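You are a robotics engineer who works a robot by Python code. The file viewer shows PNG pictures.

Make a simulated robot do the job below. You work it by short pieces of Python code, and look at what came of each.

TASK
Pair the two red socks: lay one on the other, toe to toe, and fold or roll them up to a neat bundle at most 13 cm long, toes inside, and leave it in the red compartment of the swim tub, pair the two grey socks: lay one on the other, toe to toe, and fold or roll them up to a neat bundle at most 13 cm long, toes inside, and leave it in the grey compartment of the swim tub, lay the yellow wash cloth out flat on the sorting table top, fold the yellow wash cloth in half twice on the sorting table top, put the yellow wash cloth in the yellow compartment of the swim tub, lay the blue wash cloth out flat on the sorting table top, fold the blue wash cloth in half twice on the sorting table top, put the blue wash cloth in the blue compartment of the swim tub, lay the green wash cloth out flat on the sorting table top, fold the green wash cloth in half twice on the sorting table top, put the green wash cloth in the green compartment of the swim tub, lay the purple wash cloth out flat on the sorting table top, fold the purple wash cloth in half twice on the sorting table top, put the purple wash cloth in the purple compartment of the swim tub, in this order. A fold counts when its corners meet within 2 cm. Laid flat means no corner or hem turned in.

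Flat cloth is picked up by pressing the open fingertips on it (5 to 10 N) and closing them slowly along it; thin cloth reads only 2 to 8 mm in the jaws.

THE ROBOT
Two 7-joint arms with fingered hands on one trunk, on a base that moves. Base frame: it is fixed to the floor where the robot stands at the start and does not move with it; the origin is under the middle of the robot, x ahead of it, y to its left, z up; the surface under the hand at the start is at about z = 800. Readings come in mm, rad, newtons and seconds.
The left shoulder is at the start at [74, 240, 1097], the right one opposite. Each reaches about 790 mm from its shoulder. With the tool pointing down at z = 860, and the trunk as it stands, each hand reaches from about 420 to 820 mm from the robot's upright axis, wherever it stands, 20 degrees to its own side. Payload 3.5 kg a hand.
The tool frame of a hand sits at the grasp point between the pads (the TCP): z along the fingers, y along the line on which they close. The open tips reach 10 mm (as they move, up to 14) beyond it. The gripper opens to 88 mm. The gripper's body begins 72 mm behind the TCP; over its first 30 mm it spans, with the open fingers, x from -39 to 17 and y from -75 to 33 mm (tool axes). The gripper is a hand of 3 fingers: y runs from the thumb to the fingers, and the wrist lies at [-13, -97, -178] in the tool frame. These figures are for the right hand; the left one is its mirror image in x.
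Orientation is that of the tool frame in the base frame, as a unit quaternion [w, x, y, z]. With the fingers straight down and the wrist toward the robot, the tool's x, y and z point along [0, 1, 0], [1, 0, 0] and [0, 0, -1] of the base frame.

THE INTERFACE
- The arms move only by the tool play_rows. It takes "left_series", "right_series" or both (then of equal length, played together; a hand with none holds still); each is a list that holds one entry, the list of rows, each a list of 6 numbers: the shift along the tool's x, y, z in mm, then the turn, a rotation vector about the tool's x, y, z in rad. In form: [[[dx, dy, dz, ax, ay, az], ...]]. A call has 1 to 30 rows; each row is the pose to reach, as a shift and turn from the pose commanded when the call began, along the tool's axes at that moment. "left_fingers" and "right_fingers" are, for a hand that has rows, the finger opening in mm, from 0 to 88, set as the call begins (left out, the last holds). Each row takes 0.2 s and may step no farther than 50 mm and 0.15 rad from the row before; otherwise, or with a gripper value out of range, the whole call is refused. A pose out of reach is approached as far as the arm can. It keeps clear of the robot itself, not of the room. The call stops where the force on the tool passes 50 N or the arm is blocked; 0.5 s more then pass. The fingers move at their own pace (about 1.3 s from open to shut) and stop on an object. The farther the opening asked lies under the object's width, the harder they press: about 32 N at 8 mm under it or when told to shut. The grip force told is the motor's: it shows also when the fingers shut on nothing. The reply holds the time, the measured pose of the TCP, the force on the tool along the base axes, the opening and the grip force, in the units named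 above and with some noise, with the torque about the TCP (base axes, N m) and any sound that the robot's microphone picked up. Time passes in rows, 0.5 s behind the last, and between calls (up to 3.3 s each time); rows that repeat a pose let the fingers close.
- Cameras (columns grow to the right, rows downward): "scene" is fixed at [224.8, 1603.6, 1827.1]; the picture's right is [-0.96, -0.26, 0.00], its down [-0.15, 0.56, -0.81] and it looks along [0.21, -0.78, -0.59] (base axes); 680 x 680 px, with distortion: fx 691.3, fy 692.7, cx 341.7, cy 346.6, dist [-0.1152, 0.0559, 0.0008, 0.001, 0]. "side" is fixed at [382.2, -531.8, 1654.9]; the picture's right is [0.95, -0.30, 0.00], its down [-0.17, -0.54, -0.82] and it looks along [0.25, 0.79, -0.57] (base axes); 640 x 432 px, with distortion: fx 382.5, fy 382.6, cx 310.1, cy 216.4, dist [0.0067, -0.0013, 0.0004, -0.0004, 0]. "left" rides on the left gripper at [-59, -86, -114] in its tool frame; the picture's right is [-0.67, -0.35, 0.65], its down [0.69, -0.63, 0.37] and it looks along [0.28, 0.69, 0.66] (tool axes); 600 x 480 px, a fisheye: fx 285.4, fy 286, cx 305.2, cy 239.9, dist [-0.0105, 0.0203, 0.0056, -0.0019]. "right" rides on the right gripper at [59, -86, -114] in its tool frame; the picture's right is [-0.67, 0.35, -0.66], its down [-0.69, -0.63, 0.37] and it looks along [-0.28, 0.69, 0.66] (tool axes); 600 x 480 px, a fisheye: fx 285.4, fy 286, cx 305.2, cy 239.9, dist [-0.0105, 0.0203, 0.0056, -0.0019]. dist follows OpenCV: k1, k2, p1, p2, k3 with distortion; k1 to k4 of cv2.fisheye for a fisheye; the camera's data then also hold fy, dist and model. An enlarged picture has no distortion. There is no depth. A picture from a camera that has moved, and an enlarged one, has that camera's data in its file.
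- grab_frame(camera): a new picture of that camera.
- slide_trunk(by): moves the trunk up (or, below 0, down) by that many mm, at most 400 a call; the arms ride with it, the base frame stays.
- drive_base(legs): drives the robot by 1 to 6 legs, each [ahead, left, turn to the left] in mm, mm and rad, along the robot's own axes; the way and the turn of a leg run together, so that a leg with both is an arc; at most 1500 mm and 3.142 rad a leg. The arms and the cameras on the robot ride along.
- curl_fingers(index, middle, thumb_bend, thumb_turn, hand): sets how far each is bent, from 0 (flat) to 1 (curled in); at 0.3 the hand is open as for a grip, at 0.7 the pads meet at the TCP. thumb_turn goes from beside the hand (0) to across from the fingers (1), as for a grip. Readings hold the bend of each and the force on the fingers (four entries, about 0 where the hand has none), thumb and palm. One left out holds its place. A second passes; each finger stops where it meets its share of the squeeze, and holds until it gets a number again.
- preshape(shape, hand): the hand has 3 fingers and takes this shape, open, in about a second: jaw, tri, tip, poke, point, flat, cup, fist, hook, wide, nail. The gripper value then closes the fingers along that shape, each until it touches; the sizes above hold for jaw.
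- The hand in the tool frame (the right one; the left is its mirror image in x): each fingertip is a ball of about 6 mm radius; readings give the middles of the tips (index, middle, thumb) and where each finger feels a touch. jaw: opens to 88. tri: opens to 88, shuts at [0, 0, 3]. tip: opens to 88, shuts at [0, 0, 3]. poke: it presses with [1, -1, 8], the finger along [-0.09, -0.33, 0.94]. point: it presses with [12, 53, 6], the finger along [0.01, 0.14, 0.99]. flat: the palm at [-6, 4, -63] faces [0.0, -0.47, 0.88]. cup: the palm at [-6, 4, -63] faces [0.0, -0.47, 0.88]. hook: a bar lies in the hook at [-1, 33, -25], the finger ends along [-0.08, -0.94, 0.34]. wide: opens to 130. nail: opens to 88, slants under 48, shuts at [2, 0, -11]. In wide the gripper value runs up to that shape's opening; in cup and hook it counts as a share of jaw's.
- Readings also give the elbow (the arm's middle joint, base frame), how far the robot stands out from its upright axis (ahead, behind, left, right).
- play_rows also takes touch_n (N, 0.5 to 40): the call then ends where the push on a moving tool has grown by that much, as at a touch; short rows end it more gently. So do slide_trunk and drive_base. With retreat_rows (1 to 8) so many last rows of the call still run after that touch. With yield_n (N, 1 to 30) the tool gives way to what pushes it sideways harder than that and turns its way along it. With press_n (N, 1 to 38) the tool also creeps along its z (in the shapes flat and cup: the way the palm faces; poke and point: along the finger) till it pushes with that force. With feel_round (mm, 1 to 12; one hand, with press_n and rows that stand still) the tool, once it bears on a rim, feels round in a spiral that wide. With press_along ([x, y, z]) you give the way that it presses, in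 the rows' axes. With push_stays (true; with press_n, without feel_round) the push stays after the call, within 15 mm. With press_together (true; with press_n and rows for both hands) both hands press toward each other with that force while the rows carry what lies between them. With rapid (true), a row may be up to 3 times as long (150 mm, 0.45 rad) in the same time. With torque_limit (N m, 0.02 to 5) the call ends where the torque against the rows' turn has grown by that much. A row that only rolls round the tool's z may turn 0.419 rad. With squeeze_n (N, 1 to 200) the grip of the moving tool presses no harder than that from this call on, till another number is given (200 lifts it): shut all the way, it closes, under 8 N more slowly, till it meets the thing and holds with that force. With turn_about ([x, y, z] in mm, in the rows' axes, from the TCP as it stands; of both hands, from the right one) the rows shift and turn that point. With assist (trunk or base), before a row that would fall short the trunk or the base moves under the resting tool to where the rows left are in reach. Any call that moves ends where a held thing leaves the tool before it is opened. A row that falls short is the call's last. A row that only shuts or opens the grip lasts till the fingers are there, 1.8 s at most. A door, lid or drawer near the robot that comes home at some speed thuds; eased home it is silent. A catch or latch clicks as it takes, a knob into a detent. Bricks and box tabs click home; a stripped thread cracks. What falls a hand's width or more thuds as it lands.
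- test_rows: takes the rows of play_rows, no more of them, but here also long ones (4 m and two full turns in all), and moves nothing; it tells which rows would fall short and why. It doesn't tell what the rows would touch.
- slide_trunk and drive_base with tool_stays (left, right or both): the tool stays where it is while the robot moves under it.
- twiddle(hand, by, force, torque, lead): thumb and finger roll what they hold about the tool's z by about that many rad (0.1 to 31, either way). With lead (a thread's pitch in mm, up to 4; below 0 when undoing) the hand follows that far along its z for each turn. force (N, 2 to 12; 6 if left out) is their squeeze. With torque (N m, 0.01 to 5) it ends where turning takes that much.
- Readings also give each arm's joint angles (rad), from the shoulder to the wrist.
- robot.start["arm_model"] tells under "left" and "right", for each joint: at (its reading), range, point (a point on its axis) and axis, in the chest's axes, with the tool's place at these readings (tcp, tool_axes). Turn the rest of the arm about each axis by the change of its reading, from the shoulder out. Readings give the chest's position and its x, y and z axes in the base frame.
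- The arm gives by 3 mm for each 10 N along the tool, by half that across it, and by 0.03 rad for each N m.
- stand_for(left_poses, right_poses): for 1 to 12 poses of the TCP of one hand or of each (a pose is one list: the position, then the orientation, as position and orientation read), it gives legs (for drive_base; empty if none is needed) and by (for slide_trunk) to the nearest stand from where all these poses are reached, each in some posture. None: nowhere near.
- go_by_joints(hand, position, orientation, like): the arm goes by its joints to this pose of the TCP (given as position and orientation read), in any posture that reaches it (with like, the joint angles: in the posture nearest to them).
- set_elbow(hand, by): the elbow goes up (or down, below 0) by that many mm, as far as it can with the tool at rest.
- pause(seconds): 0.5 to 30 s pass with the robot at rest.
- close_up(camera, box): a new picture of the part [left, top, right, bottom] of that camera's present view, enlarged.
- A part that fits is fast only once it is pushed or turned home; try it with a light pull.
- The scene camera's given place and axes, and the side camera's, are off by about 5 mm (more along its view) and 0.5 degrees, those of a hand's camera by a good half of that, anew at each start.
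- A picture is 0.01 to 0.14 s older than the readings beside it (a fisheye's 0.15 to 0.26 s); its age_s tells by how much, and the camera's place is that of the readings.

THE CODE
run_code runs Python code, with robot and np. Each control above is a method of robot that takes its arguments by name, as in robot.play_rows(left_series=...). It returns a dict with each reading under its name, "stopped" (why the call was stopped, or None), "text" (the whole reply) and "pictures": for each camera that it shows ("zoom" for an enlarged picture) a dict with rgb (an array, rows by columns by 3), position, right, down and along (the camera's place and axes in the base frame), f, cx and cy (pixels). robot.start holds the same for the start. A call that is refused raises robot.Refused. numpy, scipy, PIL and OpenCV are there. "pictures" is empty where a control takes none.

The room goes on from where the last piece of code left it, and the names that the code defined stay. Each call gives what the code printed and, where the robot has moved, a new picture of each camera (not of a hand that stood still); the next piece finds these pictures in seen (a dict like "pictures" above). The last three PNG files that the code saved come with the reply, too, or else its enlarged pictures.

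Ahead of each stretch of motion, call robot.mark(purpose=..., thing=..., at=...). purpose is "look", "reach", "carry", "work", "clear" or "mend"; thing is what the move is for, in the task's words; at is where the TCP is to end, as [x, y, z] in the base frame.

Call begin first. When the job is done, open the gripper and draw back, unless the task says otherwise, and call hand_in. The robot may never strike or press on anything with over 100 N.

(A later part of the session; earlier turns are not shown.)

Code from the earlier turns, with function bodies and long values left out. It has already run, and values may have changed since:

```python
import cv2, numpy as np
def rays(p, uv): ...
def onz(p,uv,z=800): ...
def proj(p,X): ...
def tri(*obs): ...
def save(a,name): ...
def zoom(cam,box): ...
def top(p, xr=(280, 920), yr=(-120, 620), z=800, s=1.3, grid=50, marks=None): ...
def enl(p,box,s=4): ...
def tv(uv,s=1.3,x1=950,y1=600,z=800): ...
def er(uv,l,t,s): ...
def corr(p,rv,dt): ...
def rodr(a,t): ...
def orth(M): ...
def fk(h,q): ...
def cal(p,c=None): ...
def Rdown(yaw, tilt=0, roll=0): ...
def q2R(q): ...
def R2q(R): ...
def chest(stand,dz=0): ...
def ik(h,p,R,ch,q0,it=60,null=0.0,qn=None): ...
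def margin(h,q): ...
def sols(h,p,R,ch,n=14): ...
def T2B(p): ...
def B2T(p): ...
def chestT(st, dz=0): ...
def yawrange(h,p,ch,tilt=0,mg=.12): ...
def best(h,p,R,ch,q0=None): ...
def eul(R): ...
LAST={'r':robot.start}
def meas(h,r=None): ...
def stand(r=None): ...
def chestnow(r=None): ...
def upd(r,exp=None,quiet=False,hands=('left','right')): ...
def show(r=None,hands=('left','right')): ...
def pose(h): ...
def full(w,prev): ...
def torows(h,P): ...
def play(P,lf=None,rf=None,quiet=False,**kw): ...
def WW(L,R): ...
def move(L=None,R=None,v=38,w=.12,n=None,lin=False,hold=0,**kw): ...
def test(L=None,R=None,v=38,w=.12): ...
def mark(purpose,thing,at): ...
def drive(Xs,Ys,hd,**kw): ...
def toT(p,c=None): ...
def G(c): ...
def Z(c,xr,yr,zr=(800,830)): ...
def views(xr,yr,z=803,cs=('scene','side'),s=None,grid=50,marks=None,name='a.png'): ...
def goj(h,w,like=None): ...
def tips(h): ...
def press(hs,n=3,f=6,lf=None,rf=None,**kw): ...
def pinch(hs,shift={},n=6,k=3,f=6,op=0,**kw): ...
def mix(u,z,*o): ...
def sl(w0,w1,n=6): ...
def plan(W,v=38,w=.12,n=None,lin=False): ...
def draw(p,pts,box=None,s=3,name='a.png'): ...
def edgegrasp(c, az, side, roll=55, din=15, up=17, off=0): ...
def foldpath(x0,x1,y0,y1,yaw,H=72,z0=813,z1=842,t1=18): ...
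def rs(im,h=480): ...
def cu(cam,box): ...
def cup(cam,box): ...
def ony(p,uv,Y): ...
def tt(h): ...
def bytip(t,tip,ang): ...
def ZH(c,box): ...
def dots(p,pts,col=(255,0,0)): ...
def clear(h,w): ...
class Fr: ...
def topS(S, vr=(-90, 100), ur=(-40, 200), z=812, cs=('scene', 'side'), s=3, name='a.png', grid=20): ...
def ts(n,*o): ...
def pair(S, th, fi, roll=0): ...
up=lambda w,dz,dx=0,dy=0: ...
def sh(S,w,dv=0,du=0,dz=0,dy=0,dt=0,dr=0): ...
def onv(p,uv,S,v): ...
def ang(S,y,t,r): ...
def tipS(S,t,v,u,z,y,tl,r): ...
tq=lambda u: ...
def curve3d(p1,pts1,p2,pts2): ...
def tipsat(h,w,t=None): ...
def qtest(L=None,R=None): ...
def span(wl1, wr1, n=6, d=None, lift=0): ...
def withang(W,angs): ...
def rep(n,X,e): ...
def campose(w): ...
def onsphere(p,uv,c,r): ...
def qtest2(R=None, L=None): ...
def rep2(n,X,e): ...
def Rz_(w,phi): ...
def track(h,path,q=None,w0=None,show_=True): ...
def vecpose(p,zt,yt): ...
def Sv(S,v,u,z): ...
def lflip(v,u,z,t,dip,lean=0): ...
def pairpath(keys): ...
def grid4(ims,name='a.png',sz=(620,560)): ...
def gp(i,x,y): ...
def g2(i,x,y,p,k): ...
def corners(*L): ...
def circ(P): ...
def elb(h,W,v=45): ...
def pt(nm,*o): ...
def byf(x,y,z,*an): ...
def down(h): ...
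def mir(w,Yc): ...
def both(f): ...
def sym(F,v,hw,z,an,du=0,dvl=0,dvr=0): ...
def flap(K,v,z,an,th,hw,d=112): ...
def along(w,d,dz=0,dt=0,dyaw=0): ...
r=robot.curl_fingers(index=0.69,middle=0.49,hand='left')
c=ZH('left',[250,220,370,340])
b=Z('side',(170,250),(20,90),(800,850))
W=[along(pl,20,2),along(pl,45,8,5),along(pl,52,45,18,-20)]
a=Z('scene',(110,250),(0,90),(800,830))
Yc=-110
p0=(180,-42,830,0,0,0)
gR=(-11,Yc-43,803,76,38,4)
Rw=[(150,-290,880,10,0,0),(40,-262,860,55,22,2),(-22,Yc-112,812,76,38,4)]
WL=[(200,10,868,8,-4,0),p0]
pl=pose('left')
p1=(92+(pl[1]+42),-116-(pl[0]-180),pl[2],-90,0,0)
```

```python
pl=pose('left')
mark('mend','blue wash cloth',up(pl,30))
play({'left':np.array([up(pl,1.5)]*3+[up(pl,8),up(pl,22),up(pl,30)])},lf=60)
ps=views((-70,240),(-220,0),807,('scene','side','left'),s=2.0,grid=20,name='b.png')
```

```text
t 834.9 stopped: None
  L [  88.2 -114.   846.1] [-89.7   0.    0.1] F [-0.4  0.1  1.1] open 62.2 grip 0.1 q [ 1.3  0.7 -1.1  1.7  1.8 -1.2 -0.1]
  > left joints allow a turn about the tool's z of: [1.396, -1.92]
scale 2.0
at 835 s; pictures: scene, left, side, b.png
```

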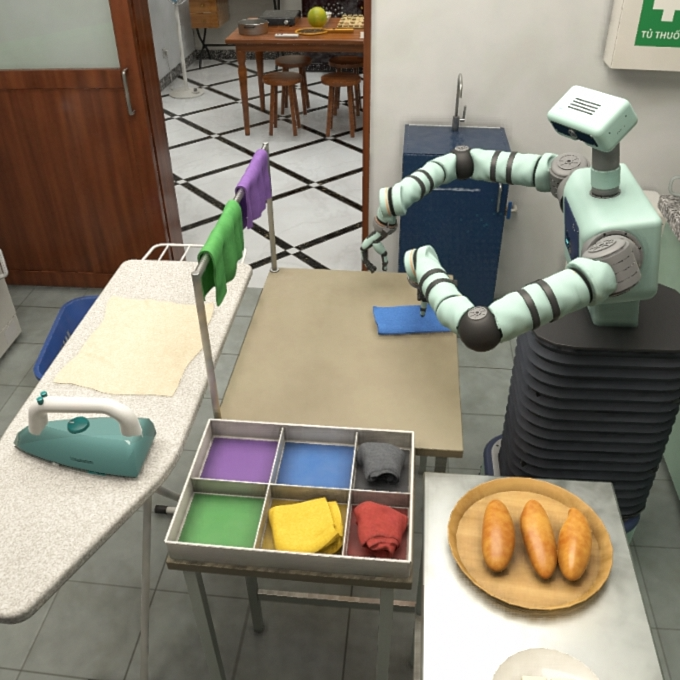

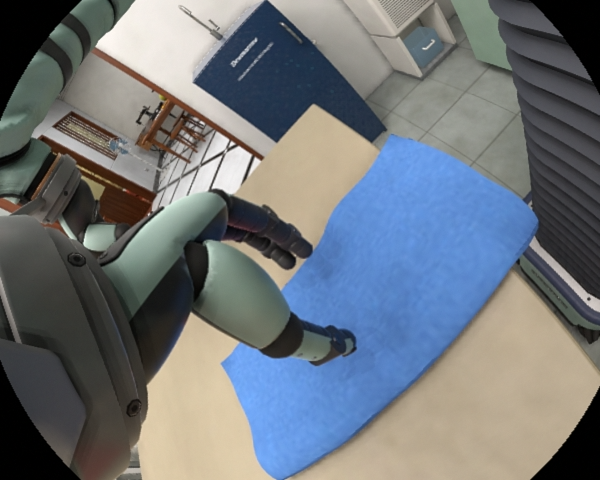

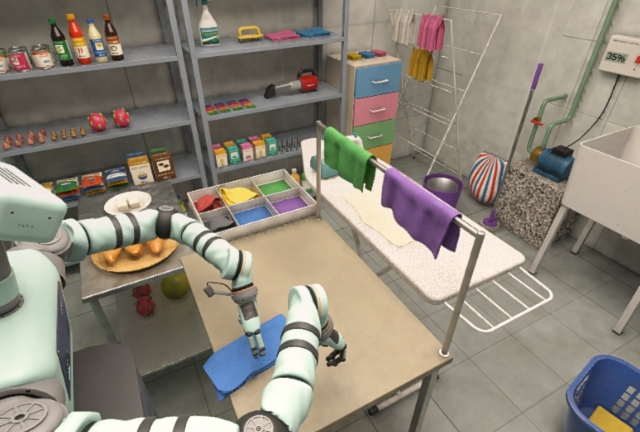

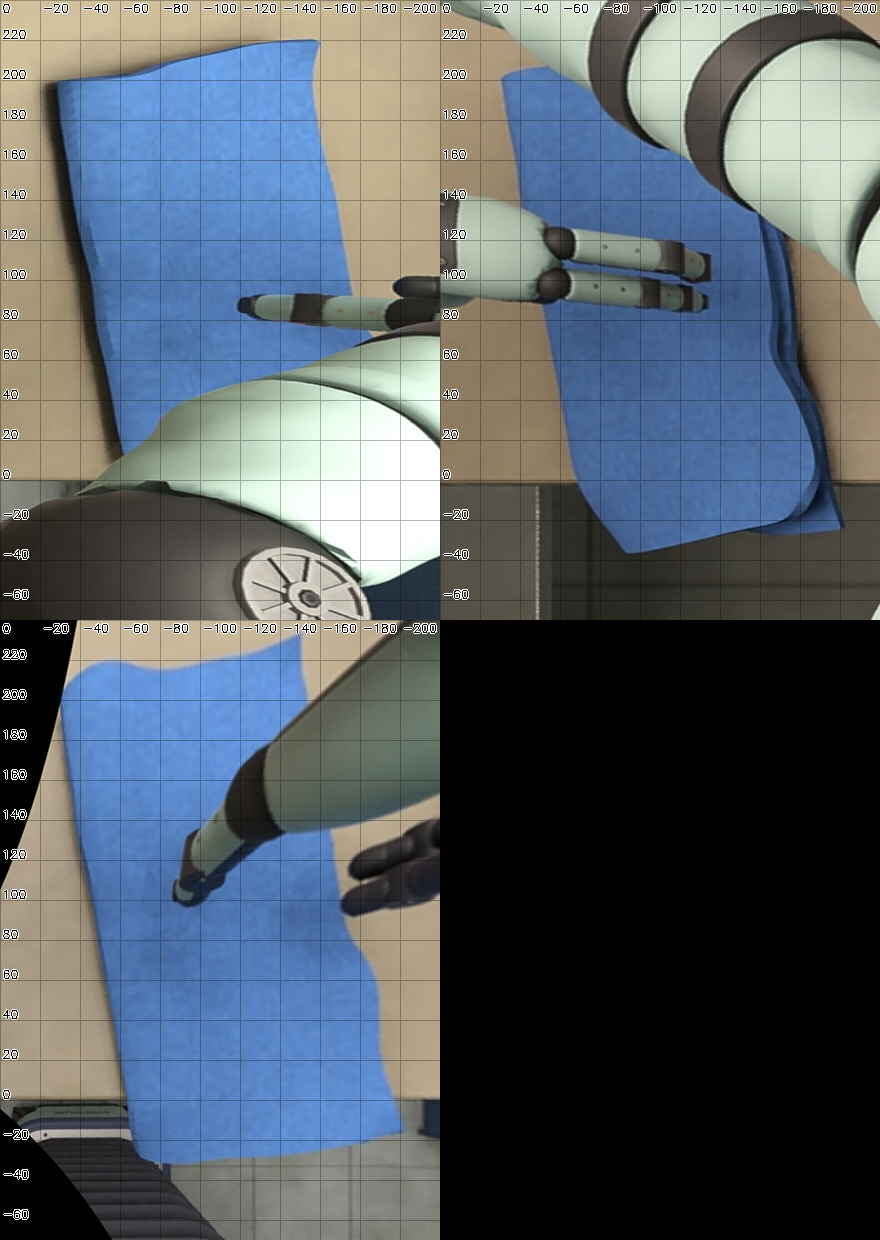

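```python
pl=pose('left')
Rw=[(150,-300,885,10,0,0),(45,-290,860,55,22,2),(-20,-240,812,77,38,4)]
Lw=[up(pl,-4),up(pl,-14),(70,-116,824,-81,0,0)]
q=qtest(L=Lw,R=Rw);print(q)
mark('reach','blue wash cloth',Rw[-1])
move(L=Lw,R=Rw,lf=62,rf=44,v=38,quiet=True)
pl=pose('left');play({'left':np.array([up(pl,-3),up(pl,-6),up(pl,-6)])},press_n=2.5,quiet=True)
pl=pose('left');p1=(pl[0]-3,pl[1]+2,pl[2],pl[3]-13,0,0)
mark('work','blue wash cloth',p1)
play({'left':np.array(sl(pl,p1,4))},press_n=2.5)
show()
ps=views((-70,240),(-220,0),807,('scene','side','left'),s=2.0,grid=20,name='b.png')
d=ZH('right',[180,170,380,370]);save(d['rgb'],'a.png')
```

```text
every row is in reach
t 841.8 stopped: None
  L [  66.8 -115.2  816.6] [-94.    0.2  -0. ] F [0.3 0.2 3.1] open 63.0 grip 0.1 q [ 1.2  0.7 -1.1  1.8  1.8 -1.1 -0.2]
  > left joints allow a turn about the tool's z of: [4.014, -1.92]
t 841.8 stopped: None
  L [  66.8 -115.2  816.6] [-94.    0.2  -0. ] F [0.3 0.2 3.1] open 63.0 grip 0.1 q [ 1.2  0.7 -1.1  1.8  1.8 -1.1 -0.2]
  R [ -19.7 -238.2  813. ] [77.4 37.9  3.8] F [ 0.4 -0.1  0.5] open 43.0 grip 0.1 q [ 1.2  1.4 -1.8  2.1  0.5  0.6  0.2]
  > left joints allow a turn about the tool's z of: [4.014, -1.92]
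scale 2.0
at 842 s; pictures: scene, right, left, side, b.png, a.png
```

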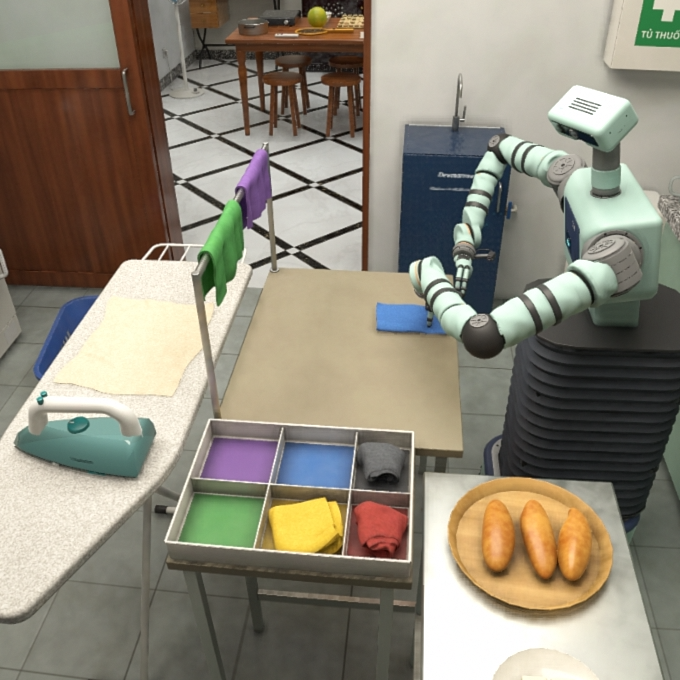

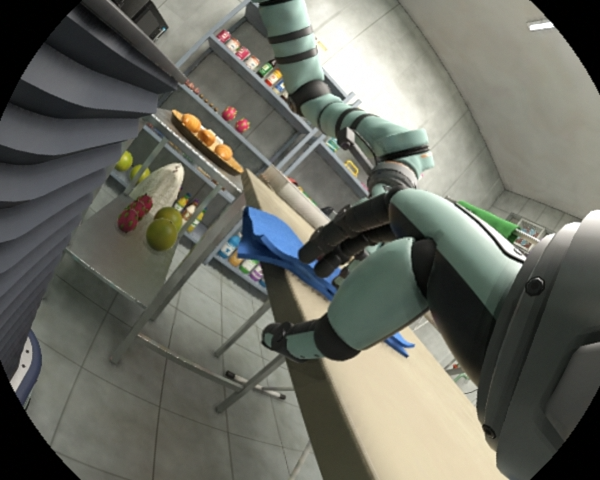

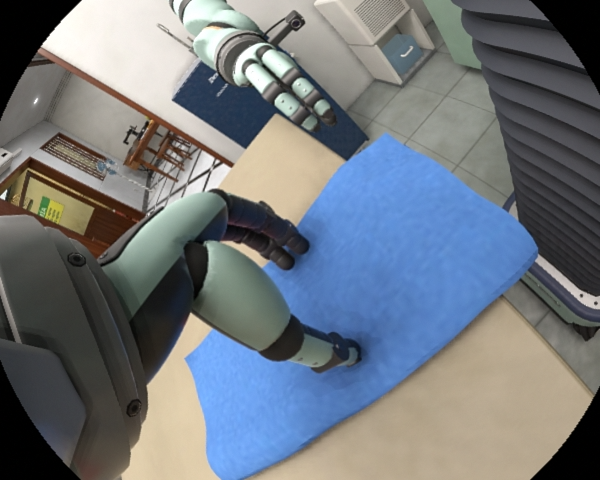

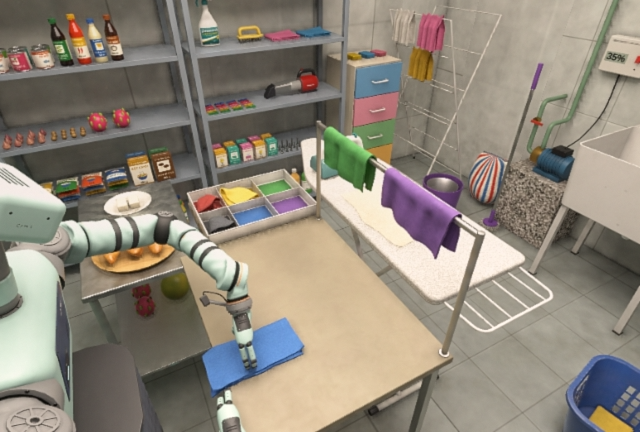

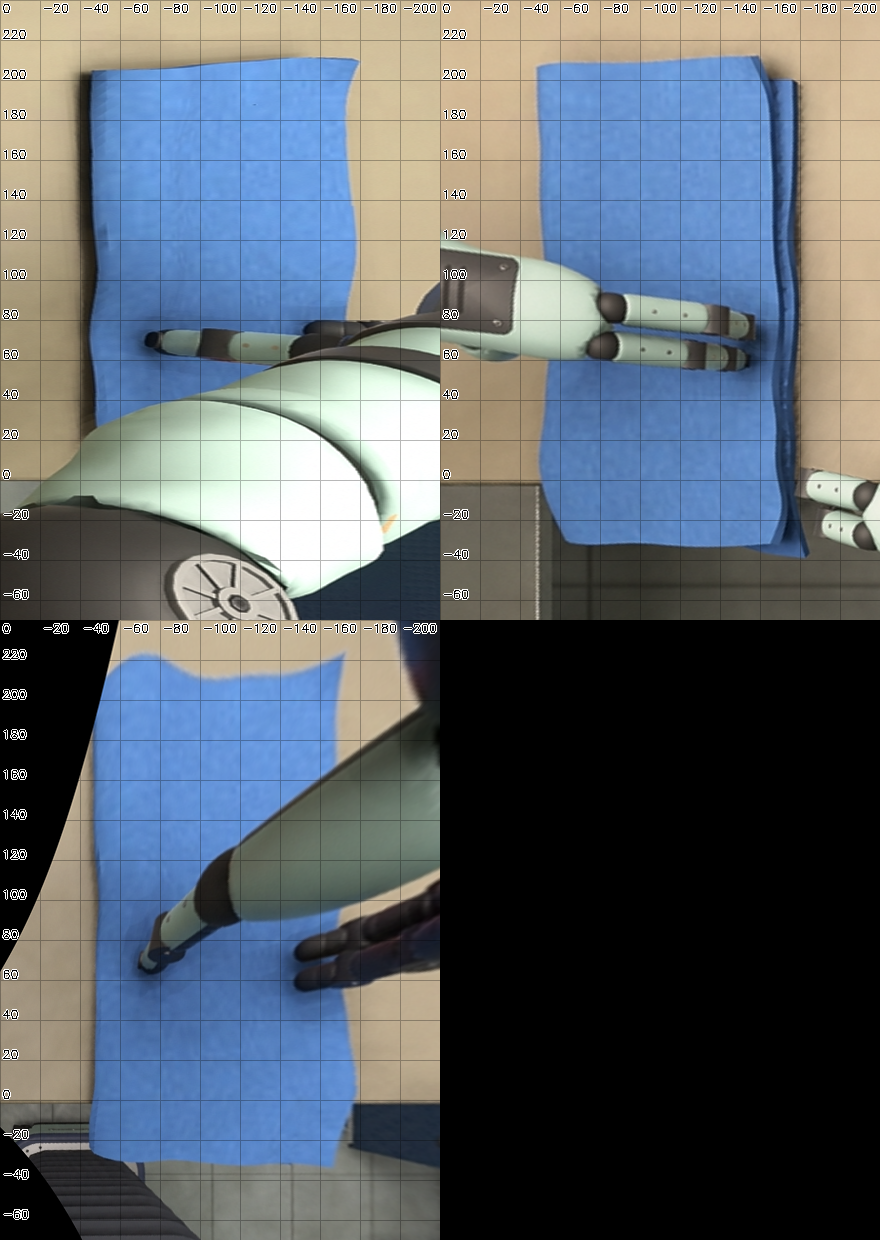

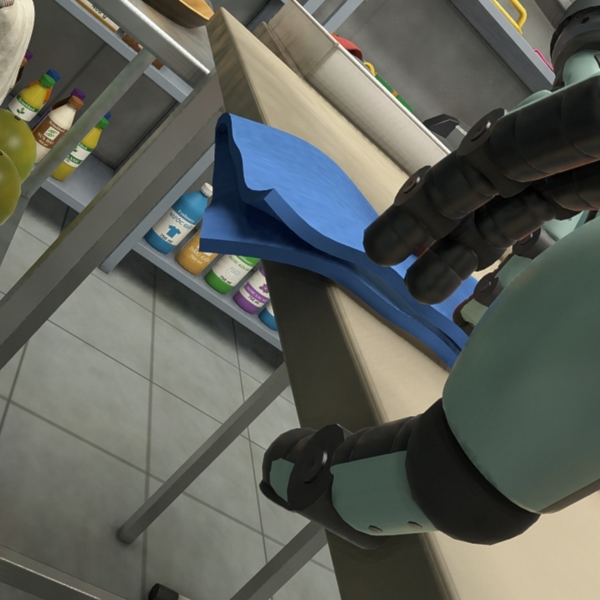

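```python
gR=(-14,-152,804,77,38,4);gL=(-13,-66,802,-77,38,-4)
mark('reach','blue wash cloth',gR)
move(R=[(-19,-200,805,77,38,4),gR],v=24,quiet=True)
d1=ZH('right',[190,200,370,380])
play({'right':np.array([up(gR,z) for z in(1,4,8,11,12)])},rf=0)
pl=pose('left')
Lw=[up(pl,30,0,4),(30,-30,862,-82,20,-2),(-22,4,820,-77,36,-4),(-20,-22,803,-77,38,-4)]
q=qtest(L=Lw+[gL]);print(q);elb('left',Lw)
if q.startswith('every'):
    mark('reach','blue wash cloth',gL)
    move(L=Lw,lf=50,v=30)
    print(B2T(LAST['r']['left_elbow']).round())
    d=ZH('right',[190,200,370,380]);c=ZH('left',[240,170,440,370]);b=Z('side',(-50,60),(-190,-20),(780,830));grid4([d1,d,dots(c,[gL[:3]]),b])
```

```text
t 845.1 stopped: None
  R [ -12.1 -150.8  815.9] [77.4 37.9  3.8] F [ 0.4 -0.3  0.1] open 12.0 grip 0.1 q [ 1.1  1.2 -1.6  2.1  0.7  0.2  0.2]
  > right joints allow a turn about the tool's z of: [1.92, -3.142]
every row is in reach
left elbow lowest [-286.  306.  865.    0.] end [-286.  306.  865.    0.] maxerr 0.0 q [ 0.1  0.7 -0.3  2.   2.  -1.1 -0.8]
t 848.1 stopped: None
  L [-21.7 -20.8 802.6] [-76.8  38.4  -4.1] F [ 1.  -0.5  0. ] open 49.7 grip 0.1 q [ 0.3  1.  -0.6  2.1  2.2 -0.7 -1.1]
  > left joints allow a turn about the tool's z of: [5.585, -0.349]
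[-245.  363.  922.]
k 0.933 (600, 600, 3)
k 0.933 (600, 600, 3)
k 0.933 (600, 600, 3)
k 0.969 (435, 640, 3)
at 848 s; pictures: scene, right, left, side, a.png
```

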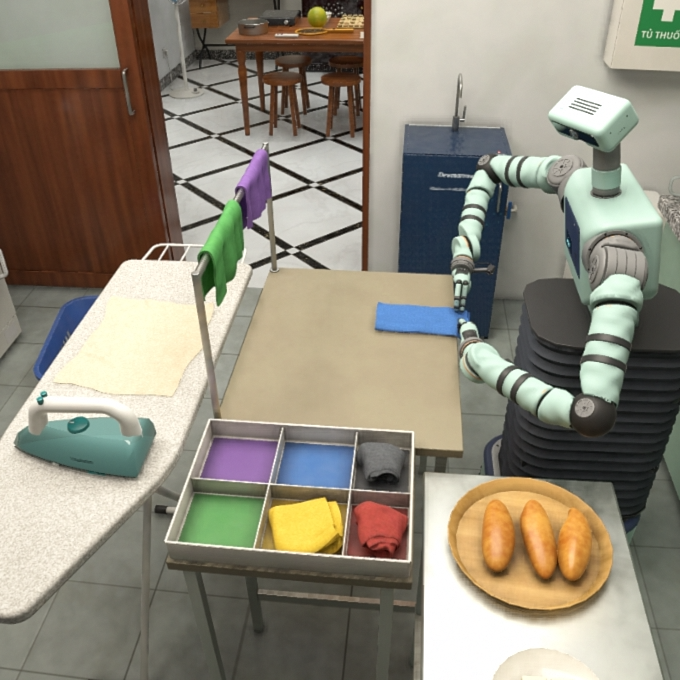

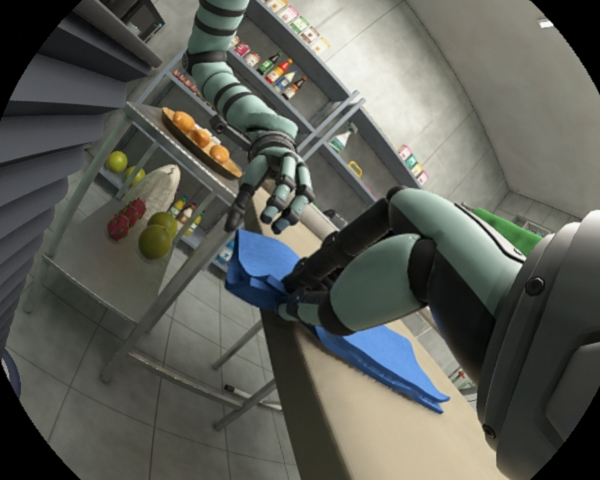

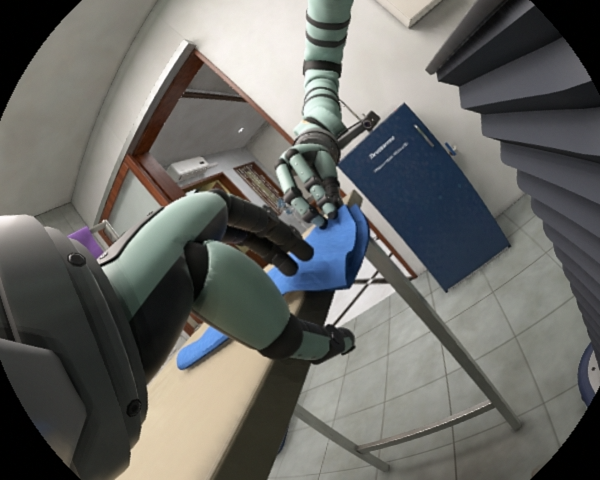

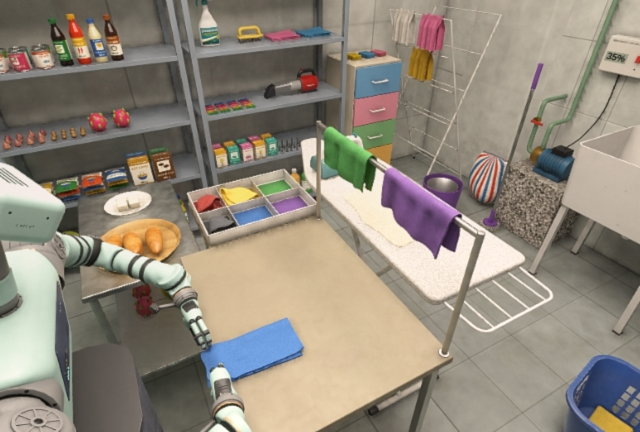

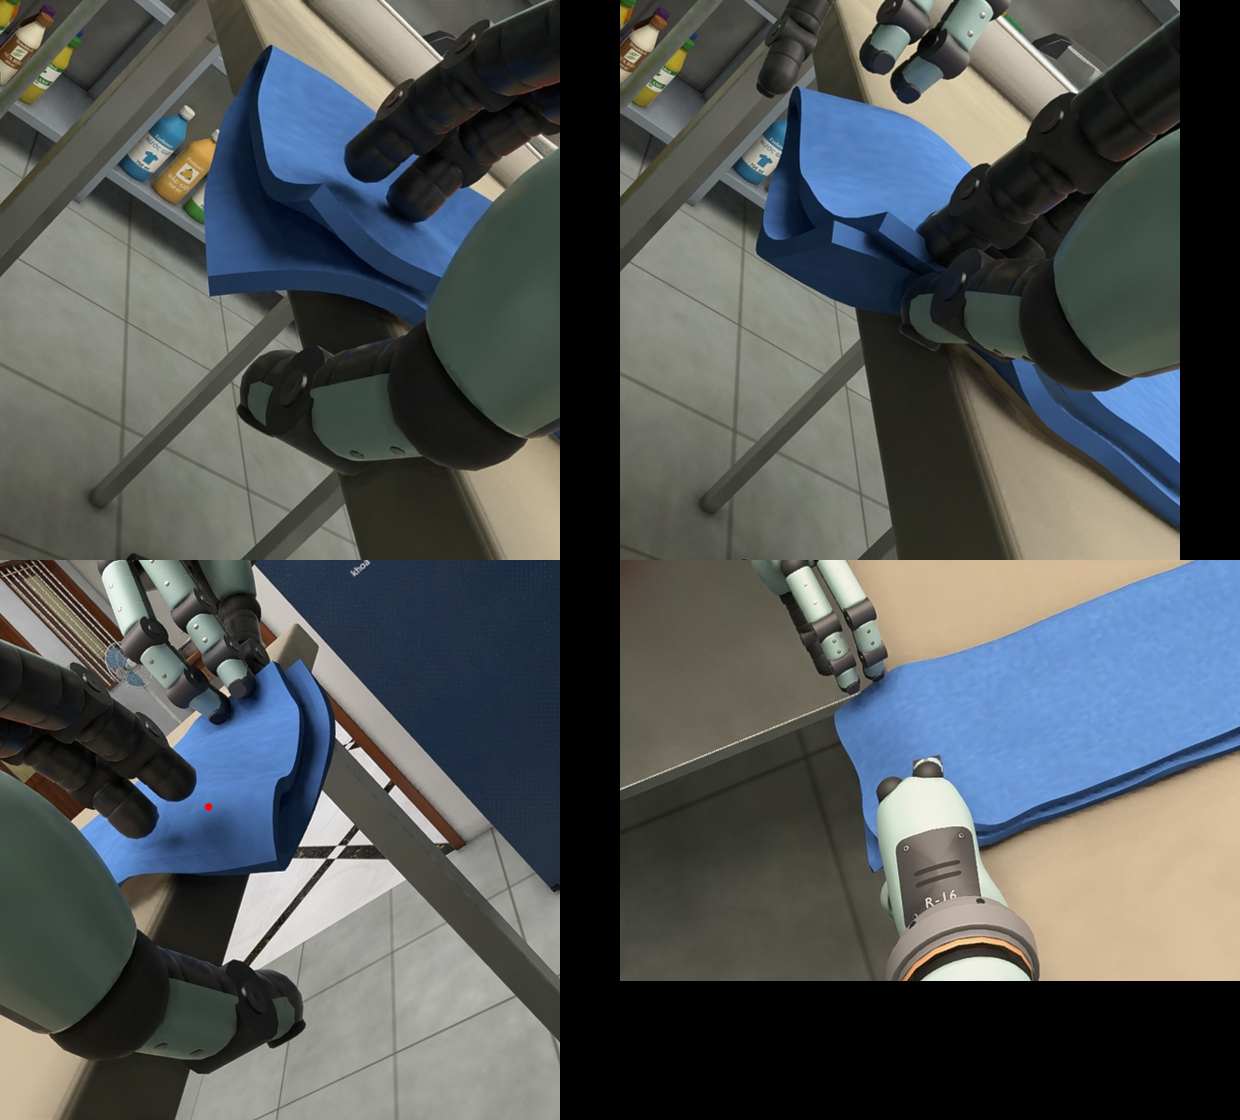

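```python
show()
```

```text
t 848.1 stopped: None
  L [-21.7 -20.8 802.6] [-76.8  38.4  -4.1] F [ 1.  -0.5  0. ] open 49.7 grip 0.1 q [ 0.3  1.  -0.6  2.1  2.2 -0.7 -1.1]
  R [ -12.7 -151.2  817. ] [77.4 37.7  3.6] F [-0.3  0.4  1.8] open 0.0 grip 32.5 q [ 1.1  1.2 -1.6  2.1  0.7  0.2  0.2]
  > left joints allow a turn about the tool's z of: [5.585, -0.349]
at 848 s; pictures: none, as the robot has not moved
```

```python
a=Z('scene',(-70,240),(-220,10),(790,850));b=Z('side',(-70,240),(-220,10),(790,850));c=G('left');d=G('right')
grid4([a,b,c,d])
```

```text
k 0.824 (680, 680, 3)
k 0.969 (435, 640, 3)
k 1.033 (480, 600, 3)
k 1.033 (480, 600, 3)
at 848 s; pictures: a.png
```

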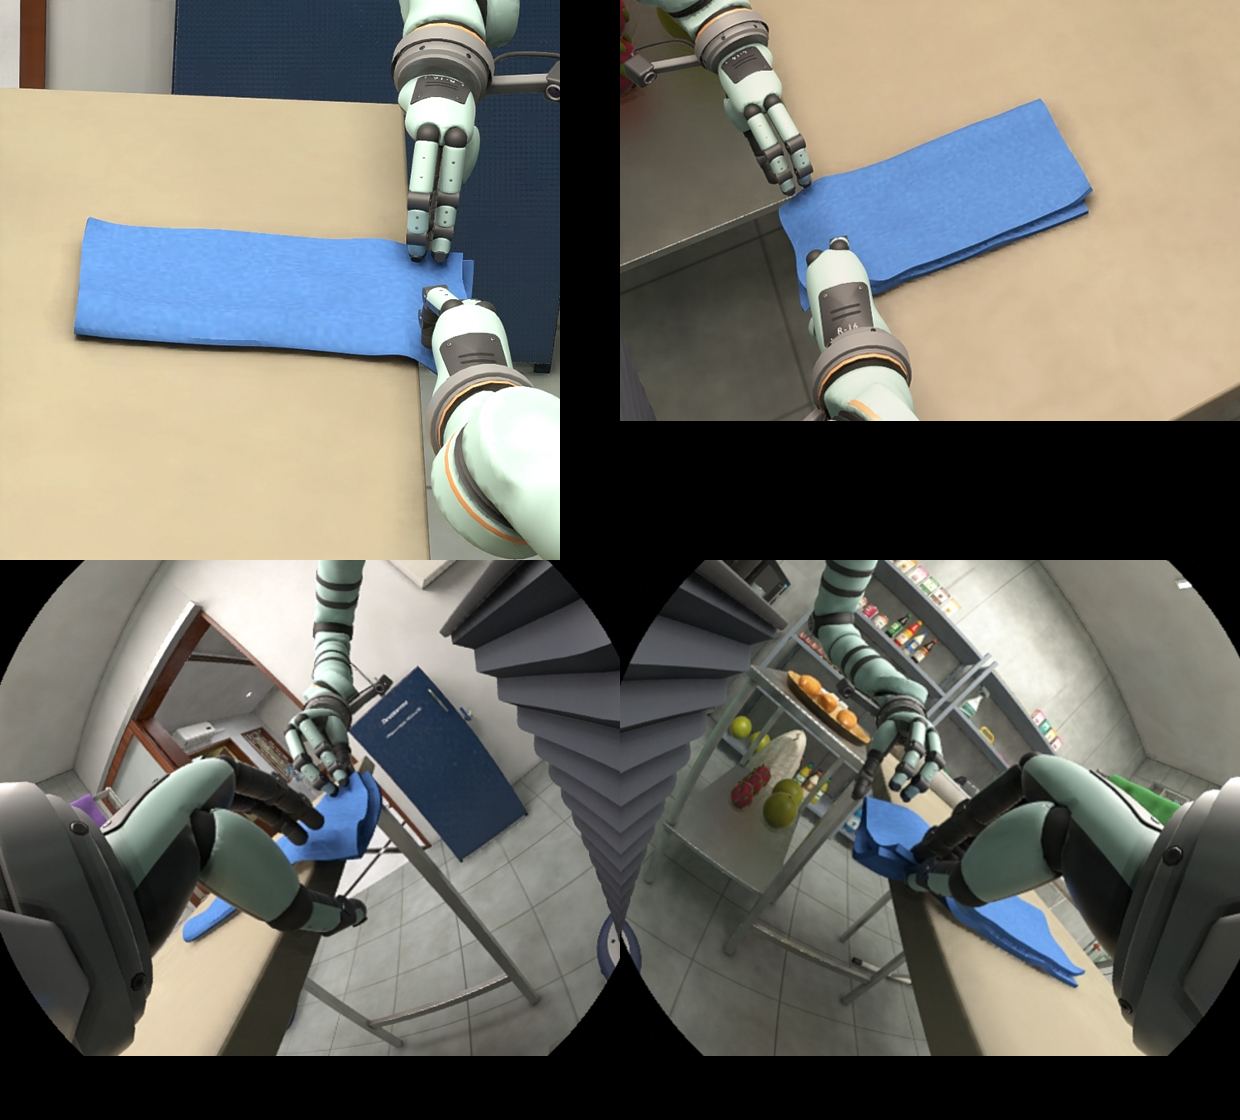

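```python
gL=(-13,-66,803,-77,38,-4)
print(qtest(L=[gL]))
mark('reach','blue wash cloth',gL)
r=move(L=[gL],v=18)
print(tips('left').round())
a=Z('scene',(-70,80),(-190,10),(780,850));b=Z('side',(-70,80),(-190,10),(780,850));c=G('left');d=ZH('right',[180,150,380,350])
grid4([a,b,c,d])
```

```text
every row is in reach
t 849.6 stopped: None
  L [-10.2 -65.4 801.9] [-76.8  38.3  -4. ] F [-0.7  0.7 -0.4] open 49.7 grip 0.0 q [ 0.4  0.9 -0.8  2.1  2.  -0.6 -0.9]
  > left joints allow a turn about the tool's z of: [5.76, -0.175]
[[ -9. -91. 818.]
 [  6. -90. 818.]
 [-15. -44. 780.]]
k 0.824 (680, 680, 3)
k 0.969 (435, 640, 3)
k 1.033 (480, 600, 3)
k 0.933 (600, 600, 3)
at 850 s; pictures: scene, left, side, a.png
```

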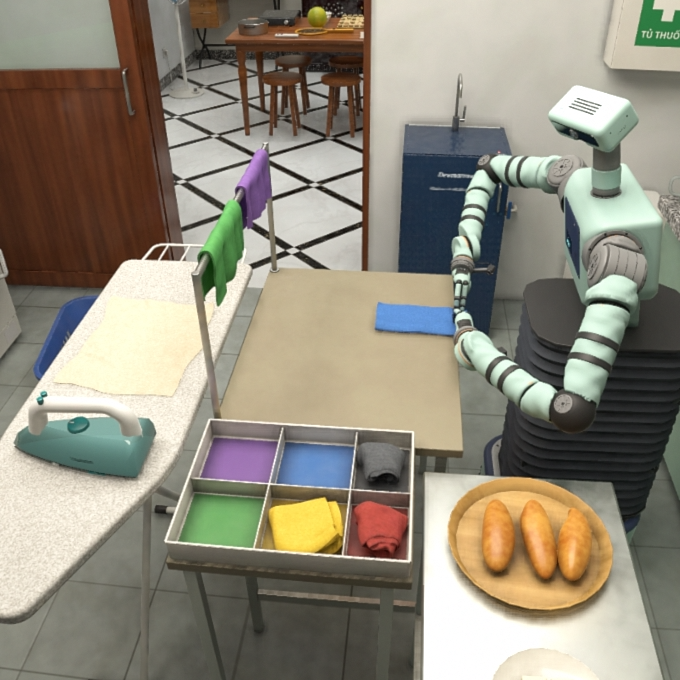

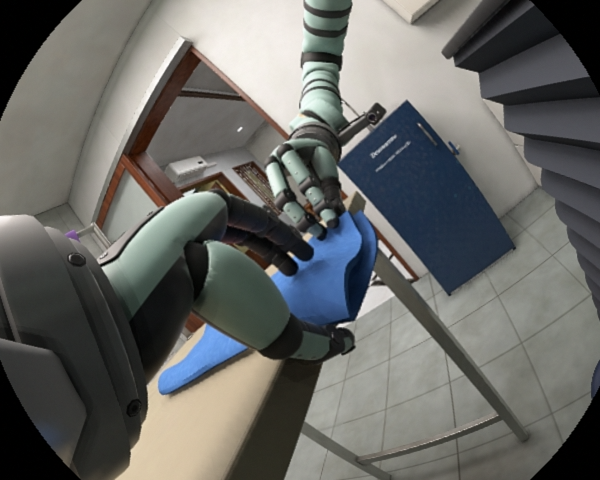

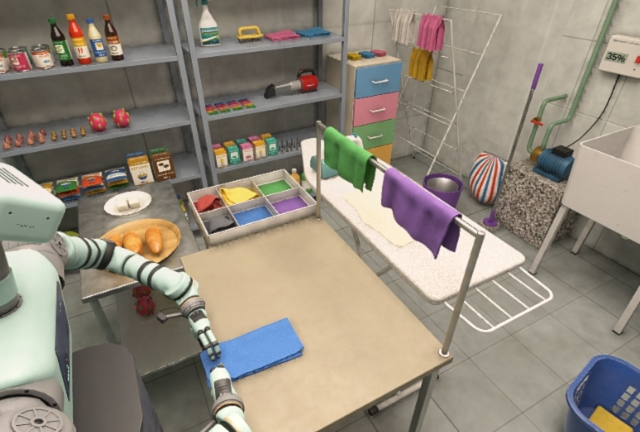

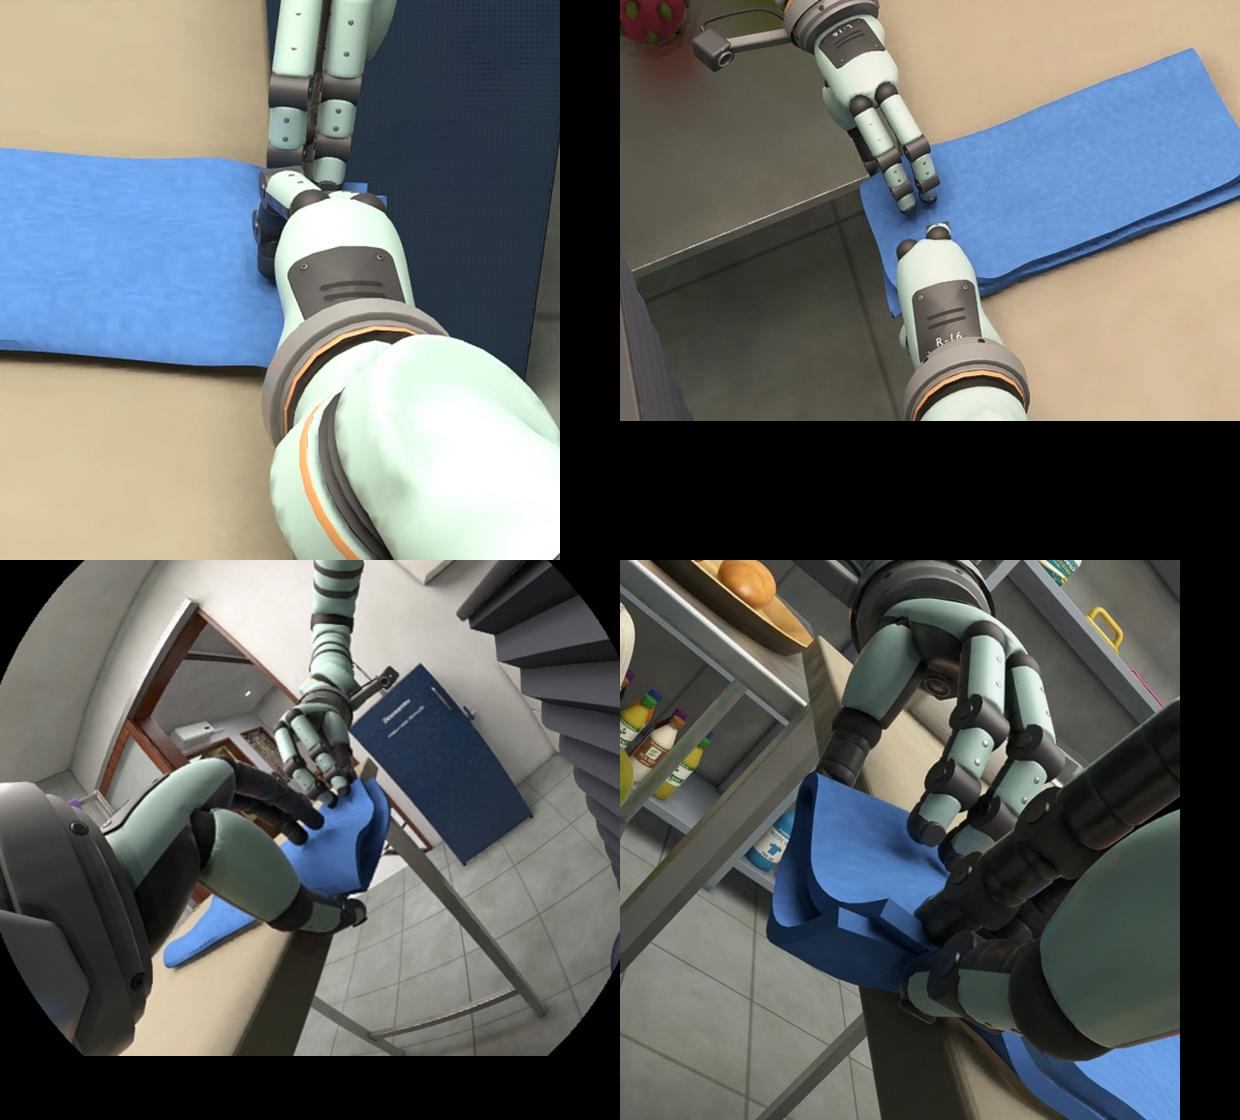

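```python
w=pose('left');print(w.round(1),pose('right').round(1))
w1=(w[0]-2,w[1],816,-77,38,-4)
mark('reach','blue wash cloth',w1)
r=move(L=[w1],n=6,lin=True,hold=2,lf=0)
print(tips('left').round(),tips('right').round())
a=Z('scene',(-70,230),(-190,10),(780,850));b=Z('side',(-70,120),(-190,10),(780,850));c=ZH('left',[200,150,400,350]);d=ZH('right',[180,150,380,350])
grid4([a,b,c,d])
```

```text
[-10.2 -65.4 801.9 -77.   38.   -4. ] [ -12.1 -150.8  815.9   77.    38.     4. ]
t 851.7 stopped: None
  L [-14.1 -65.2 816.5] [-76.8  38.3  -4. ] F [ 0.4 -0.4  1.6] open 0.0 grip 10.8 q [ 0.4  0.9 -0.8  2.1  1.9 -0.5 -0.9]
  > left joints allow a turn about the tool's z of: [5.76, -0.175]
[[-19. -73. 817.]
 [ -3. -70. 816.]
 [-15. -58. 807.]] [[ -17. -147.  816.]
 [  -3. -148.  815.]
 [ -15. -158.  808.]]
k 0.824 (680, 680, 3)
k 0.969 (435, 640, 3)
k 0.933 (600, 600, 3)
k 0.933 (600, 600, 3)
at 852 s; pictures: scene, left, side, a.png
```

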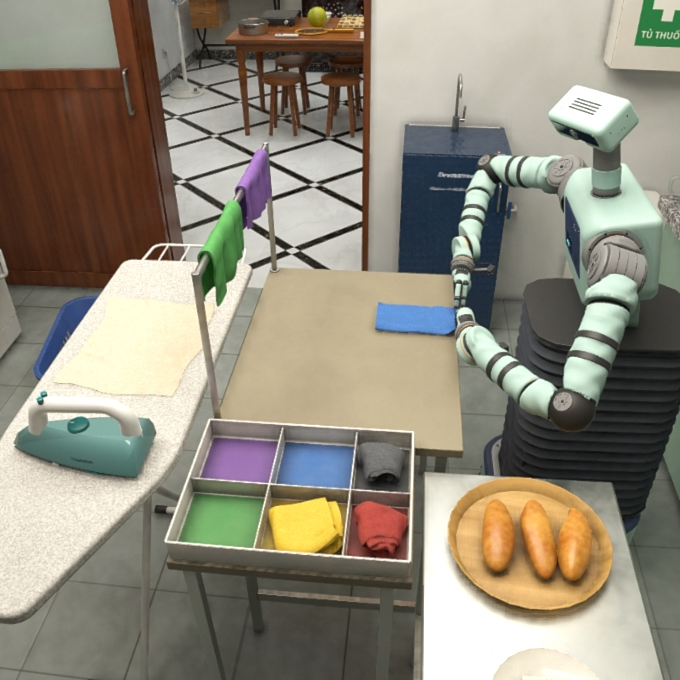

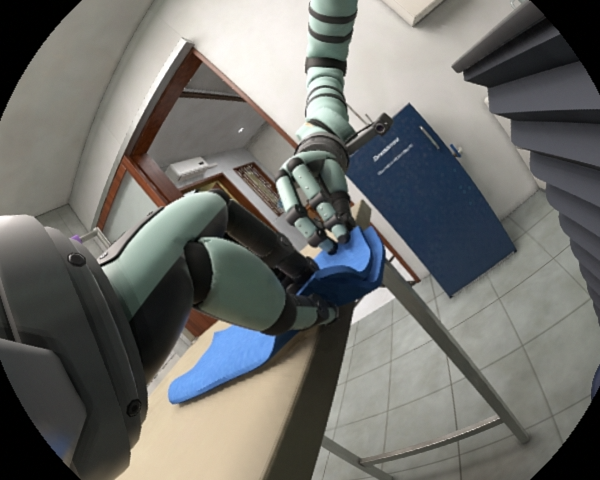

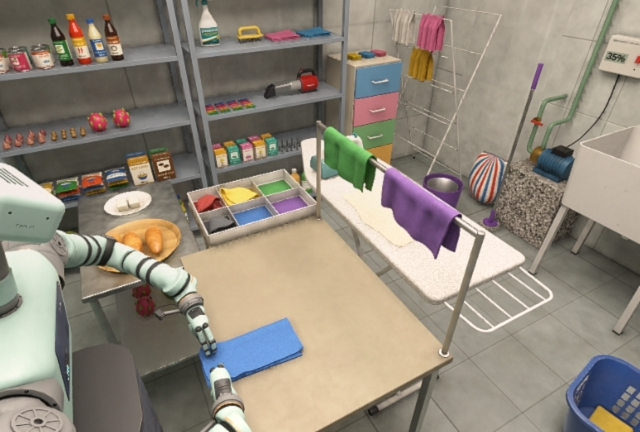

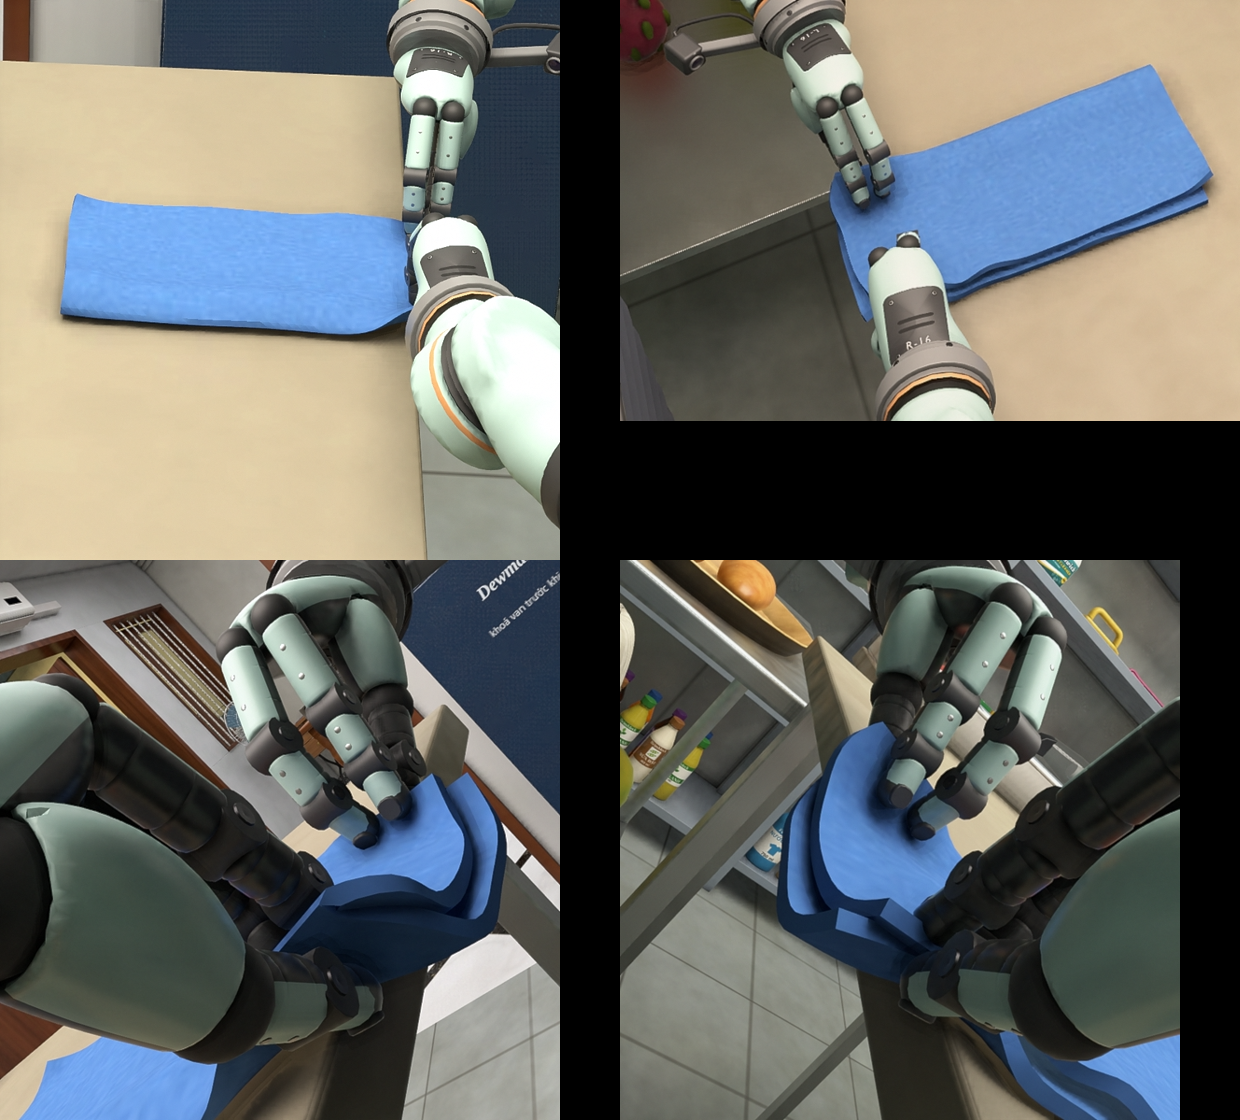

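```python
KS=[.824,.969,.933,.933]
pt('farcrease',gp(0,63,314),gp(1,1150,67));pt('T3',gp(0,77,195),gp(1,1212,175));print(onz(*gp(1,1207,199),804))
for x,y in [(200,318),(280,323),(350,332)]: print('crease',onz(*gp(0,x,y),808).round())
for x,y in [(1150,205),(1080,232),(1020,258)]: print('top edge',onz(*gp(1,x,y),810).round())
Yc=-109
KL=[(-6,Yc+43,848,-66,34,-22),(35,Yc+43,882,-35,20,-48),(107,Yc+43,893,8,-6,-58),(144,Yc+43,882,38,-25,-40),(165,Yc+43,864,55,-35,-22)]
for w in KL+[(177,Yc+43,848,64,-40,-8),(181,Yc+43,836,68,-42,0)]:
    Rm=Rdown(*w[3:]);print(w,'z',Rm[:,2].round(2),'y',Rm[:,1].round(2),[np.round(x) if not isinstance(x,str) else x for x in clear('left',w)])
print(qtest(L=KL,R=[mir(w,Yc) for w in KL]))
```

```text
farcrease [208. -52. 805.] [1.3, 1.3]
T3 [ 205. -167.  815.] [0.0, 0.0]
[ 196.9 -175.7  804. ]
crease [125. -51. 808.]
crease [ 78. -50. 808.]
crease [ 37. -45. 808.]
top edge [ 158. -166.  810.]
top edge [ 108. -163.  810.]
top edge [  65. -162.  810.]
(-6, -66, 848, -66, 34, -22) z [-0.1 -0.6 -0.8] y [ 0.3 -0.8  0.6] ['body low', array([ 15.,  43., 849.]), 'wrist', array([ -3., 121., 927.]), 'cam', array([-75.,  60., 906.])]
(35, -66, 882, -35, 20, -48) z [-0.2 -0.7 -0.6] y [ 0.8 -0.5  0.3] ['body low', array([ 18.,  43., 874.]), 'wrist', array([ 11., 123., 952.]), 'cam', array([-39.,  41., 965.])]
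(107, -66, 893, 8, -6, -58) z [ 0.1 -0.8 -0.5] y [ 1.   0.1 -0.1] ['body low', array([129.,  20., 895.]), 'wrist', array([ -2.,  78., 986.]), 'cam', array([  25.,  -12., 1012.])]
(144, -66, 882, 38, -25, -40) z [ 0.1 -0.7 -0.7] y [ 0.7  0.6 -0.4] ['body low', array([131.,  20., 895.]), 'wrist', array([  41.,   11., 1039.]), 'cam', array([ 107.,  -59., 1032.])]
(165, -66, 864, 55, -35, -22) z [ 0.  -0.7 -0.8] y [ 0.5  0.7 -0.6] ['body low', array([146.,  17., 888.]), 'wrist', array([ 108.,  -11., 1051.]), 'cam', array([ 176.,  -71., 1018.])]
(177, -66, 848, 64, -40, -8) z [-0.1 -0.6 -0.8] y [ 0.3  0.7 -0.6] ['body low', array([163.,  16., 877.]), 'wrist', array([ 160.,  -15., 1044.]), 'cam', array([220., -74., 996.])]
(181, -66, 836, 68, -42, 0) z [-0.2 -0.6 -0.7] y [ 0.3  0.7 -0.7] ['body low', array([172.,  16., 867.]), 'wrist', array([ 187.,  -18., 1033.]), 'cam', array([240., -77., 978.])]
every row is in reach
at 852 s; pictures: scene, side
```

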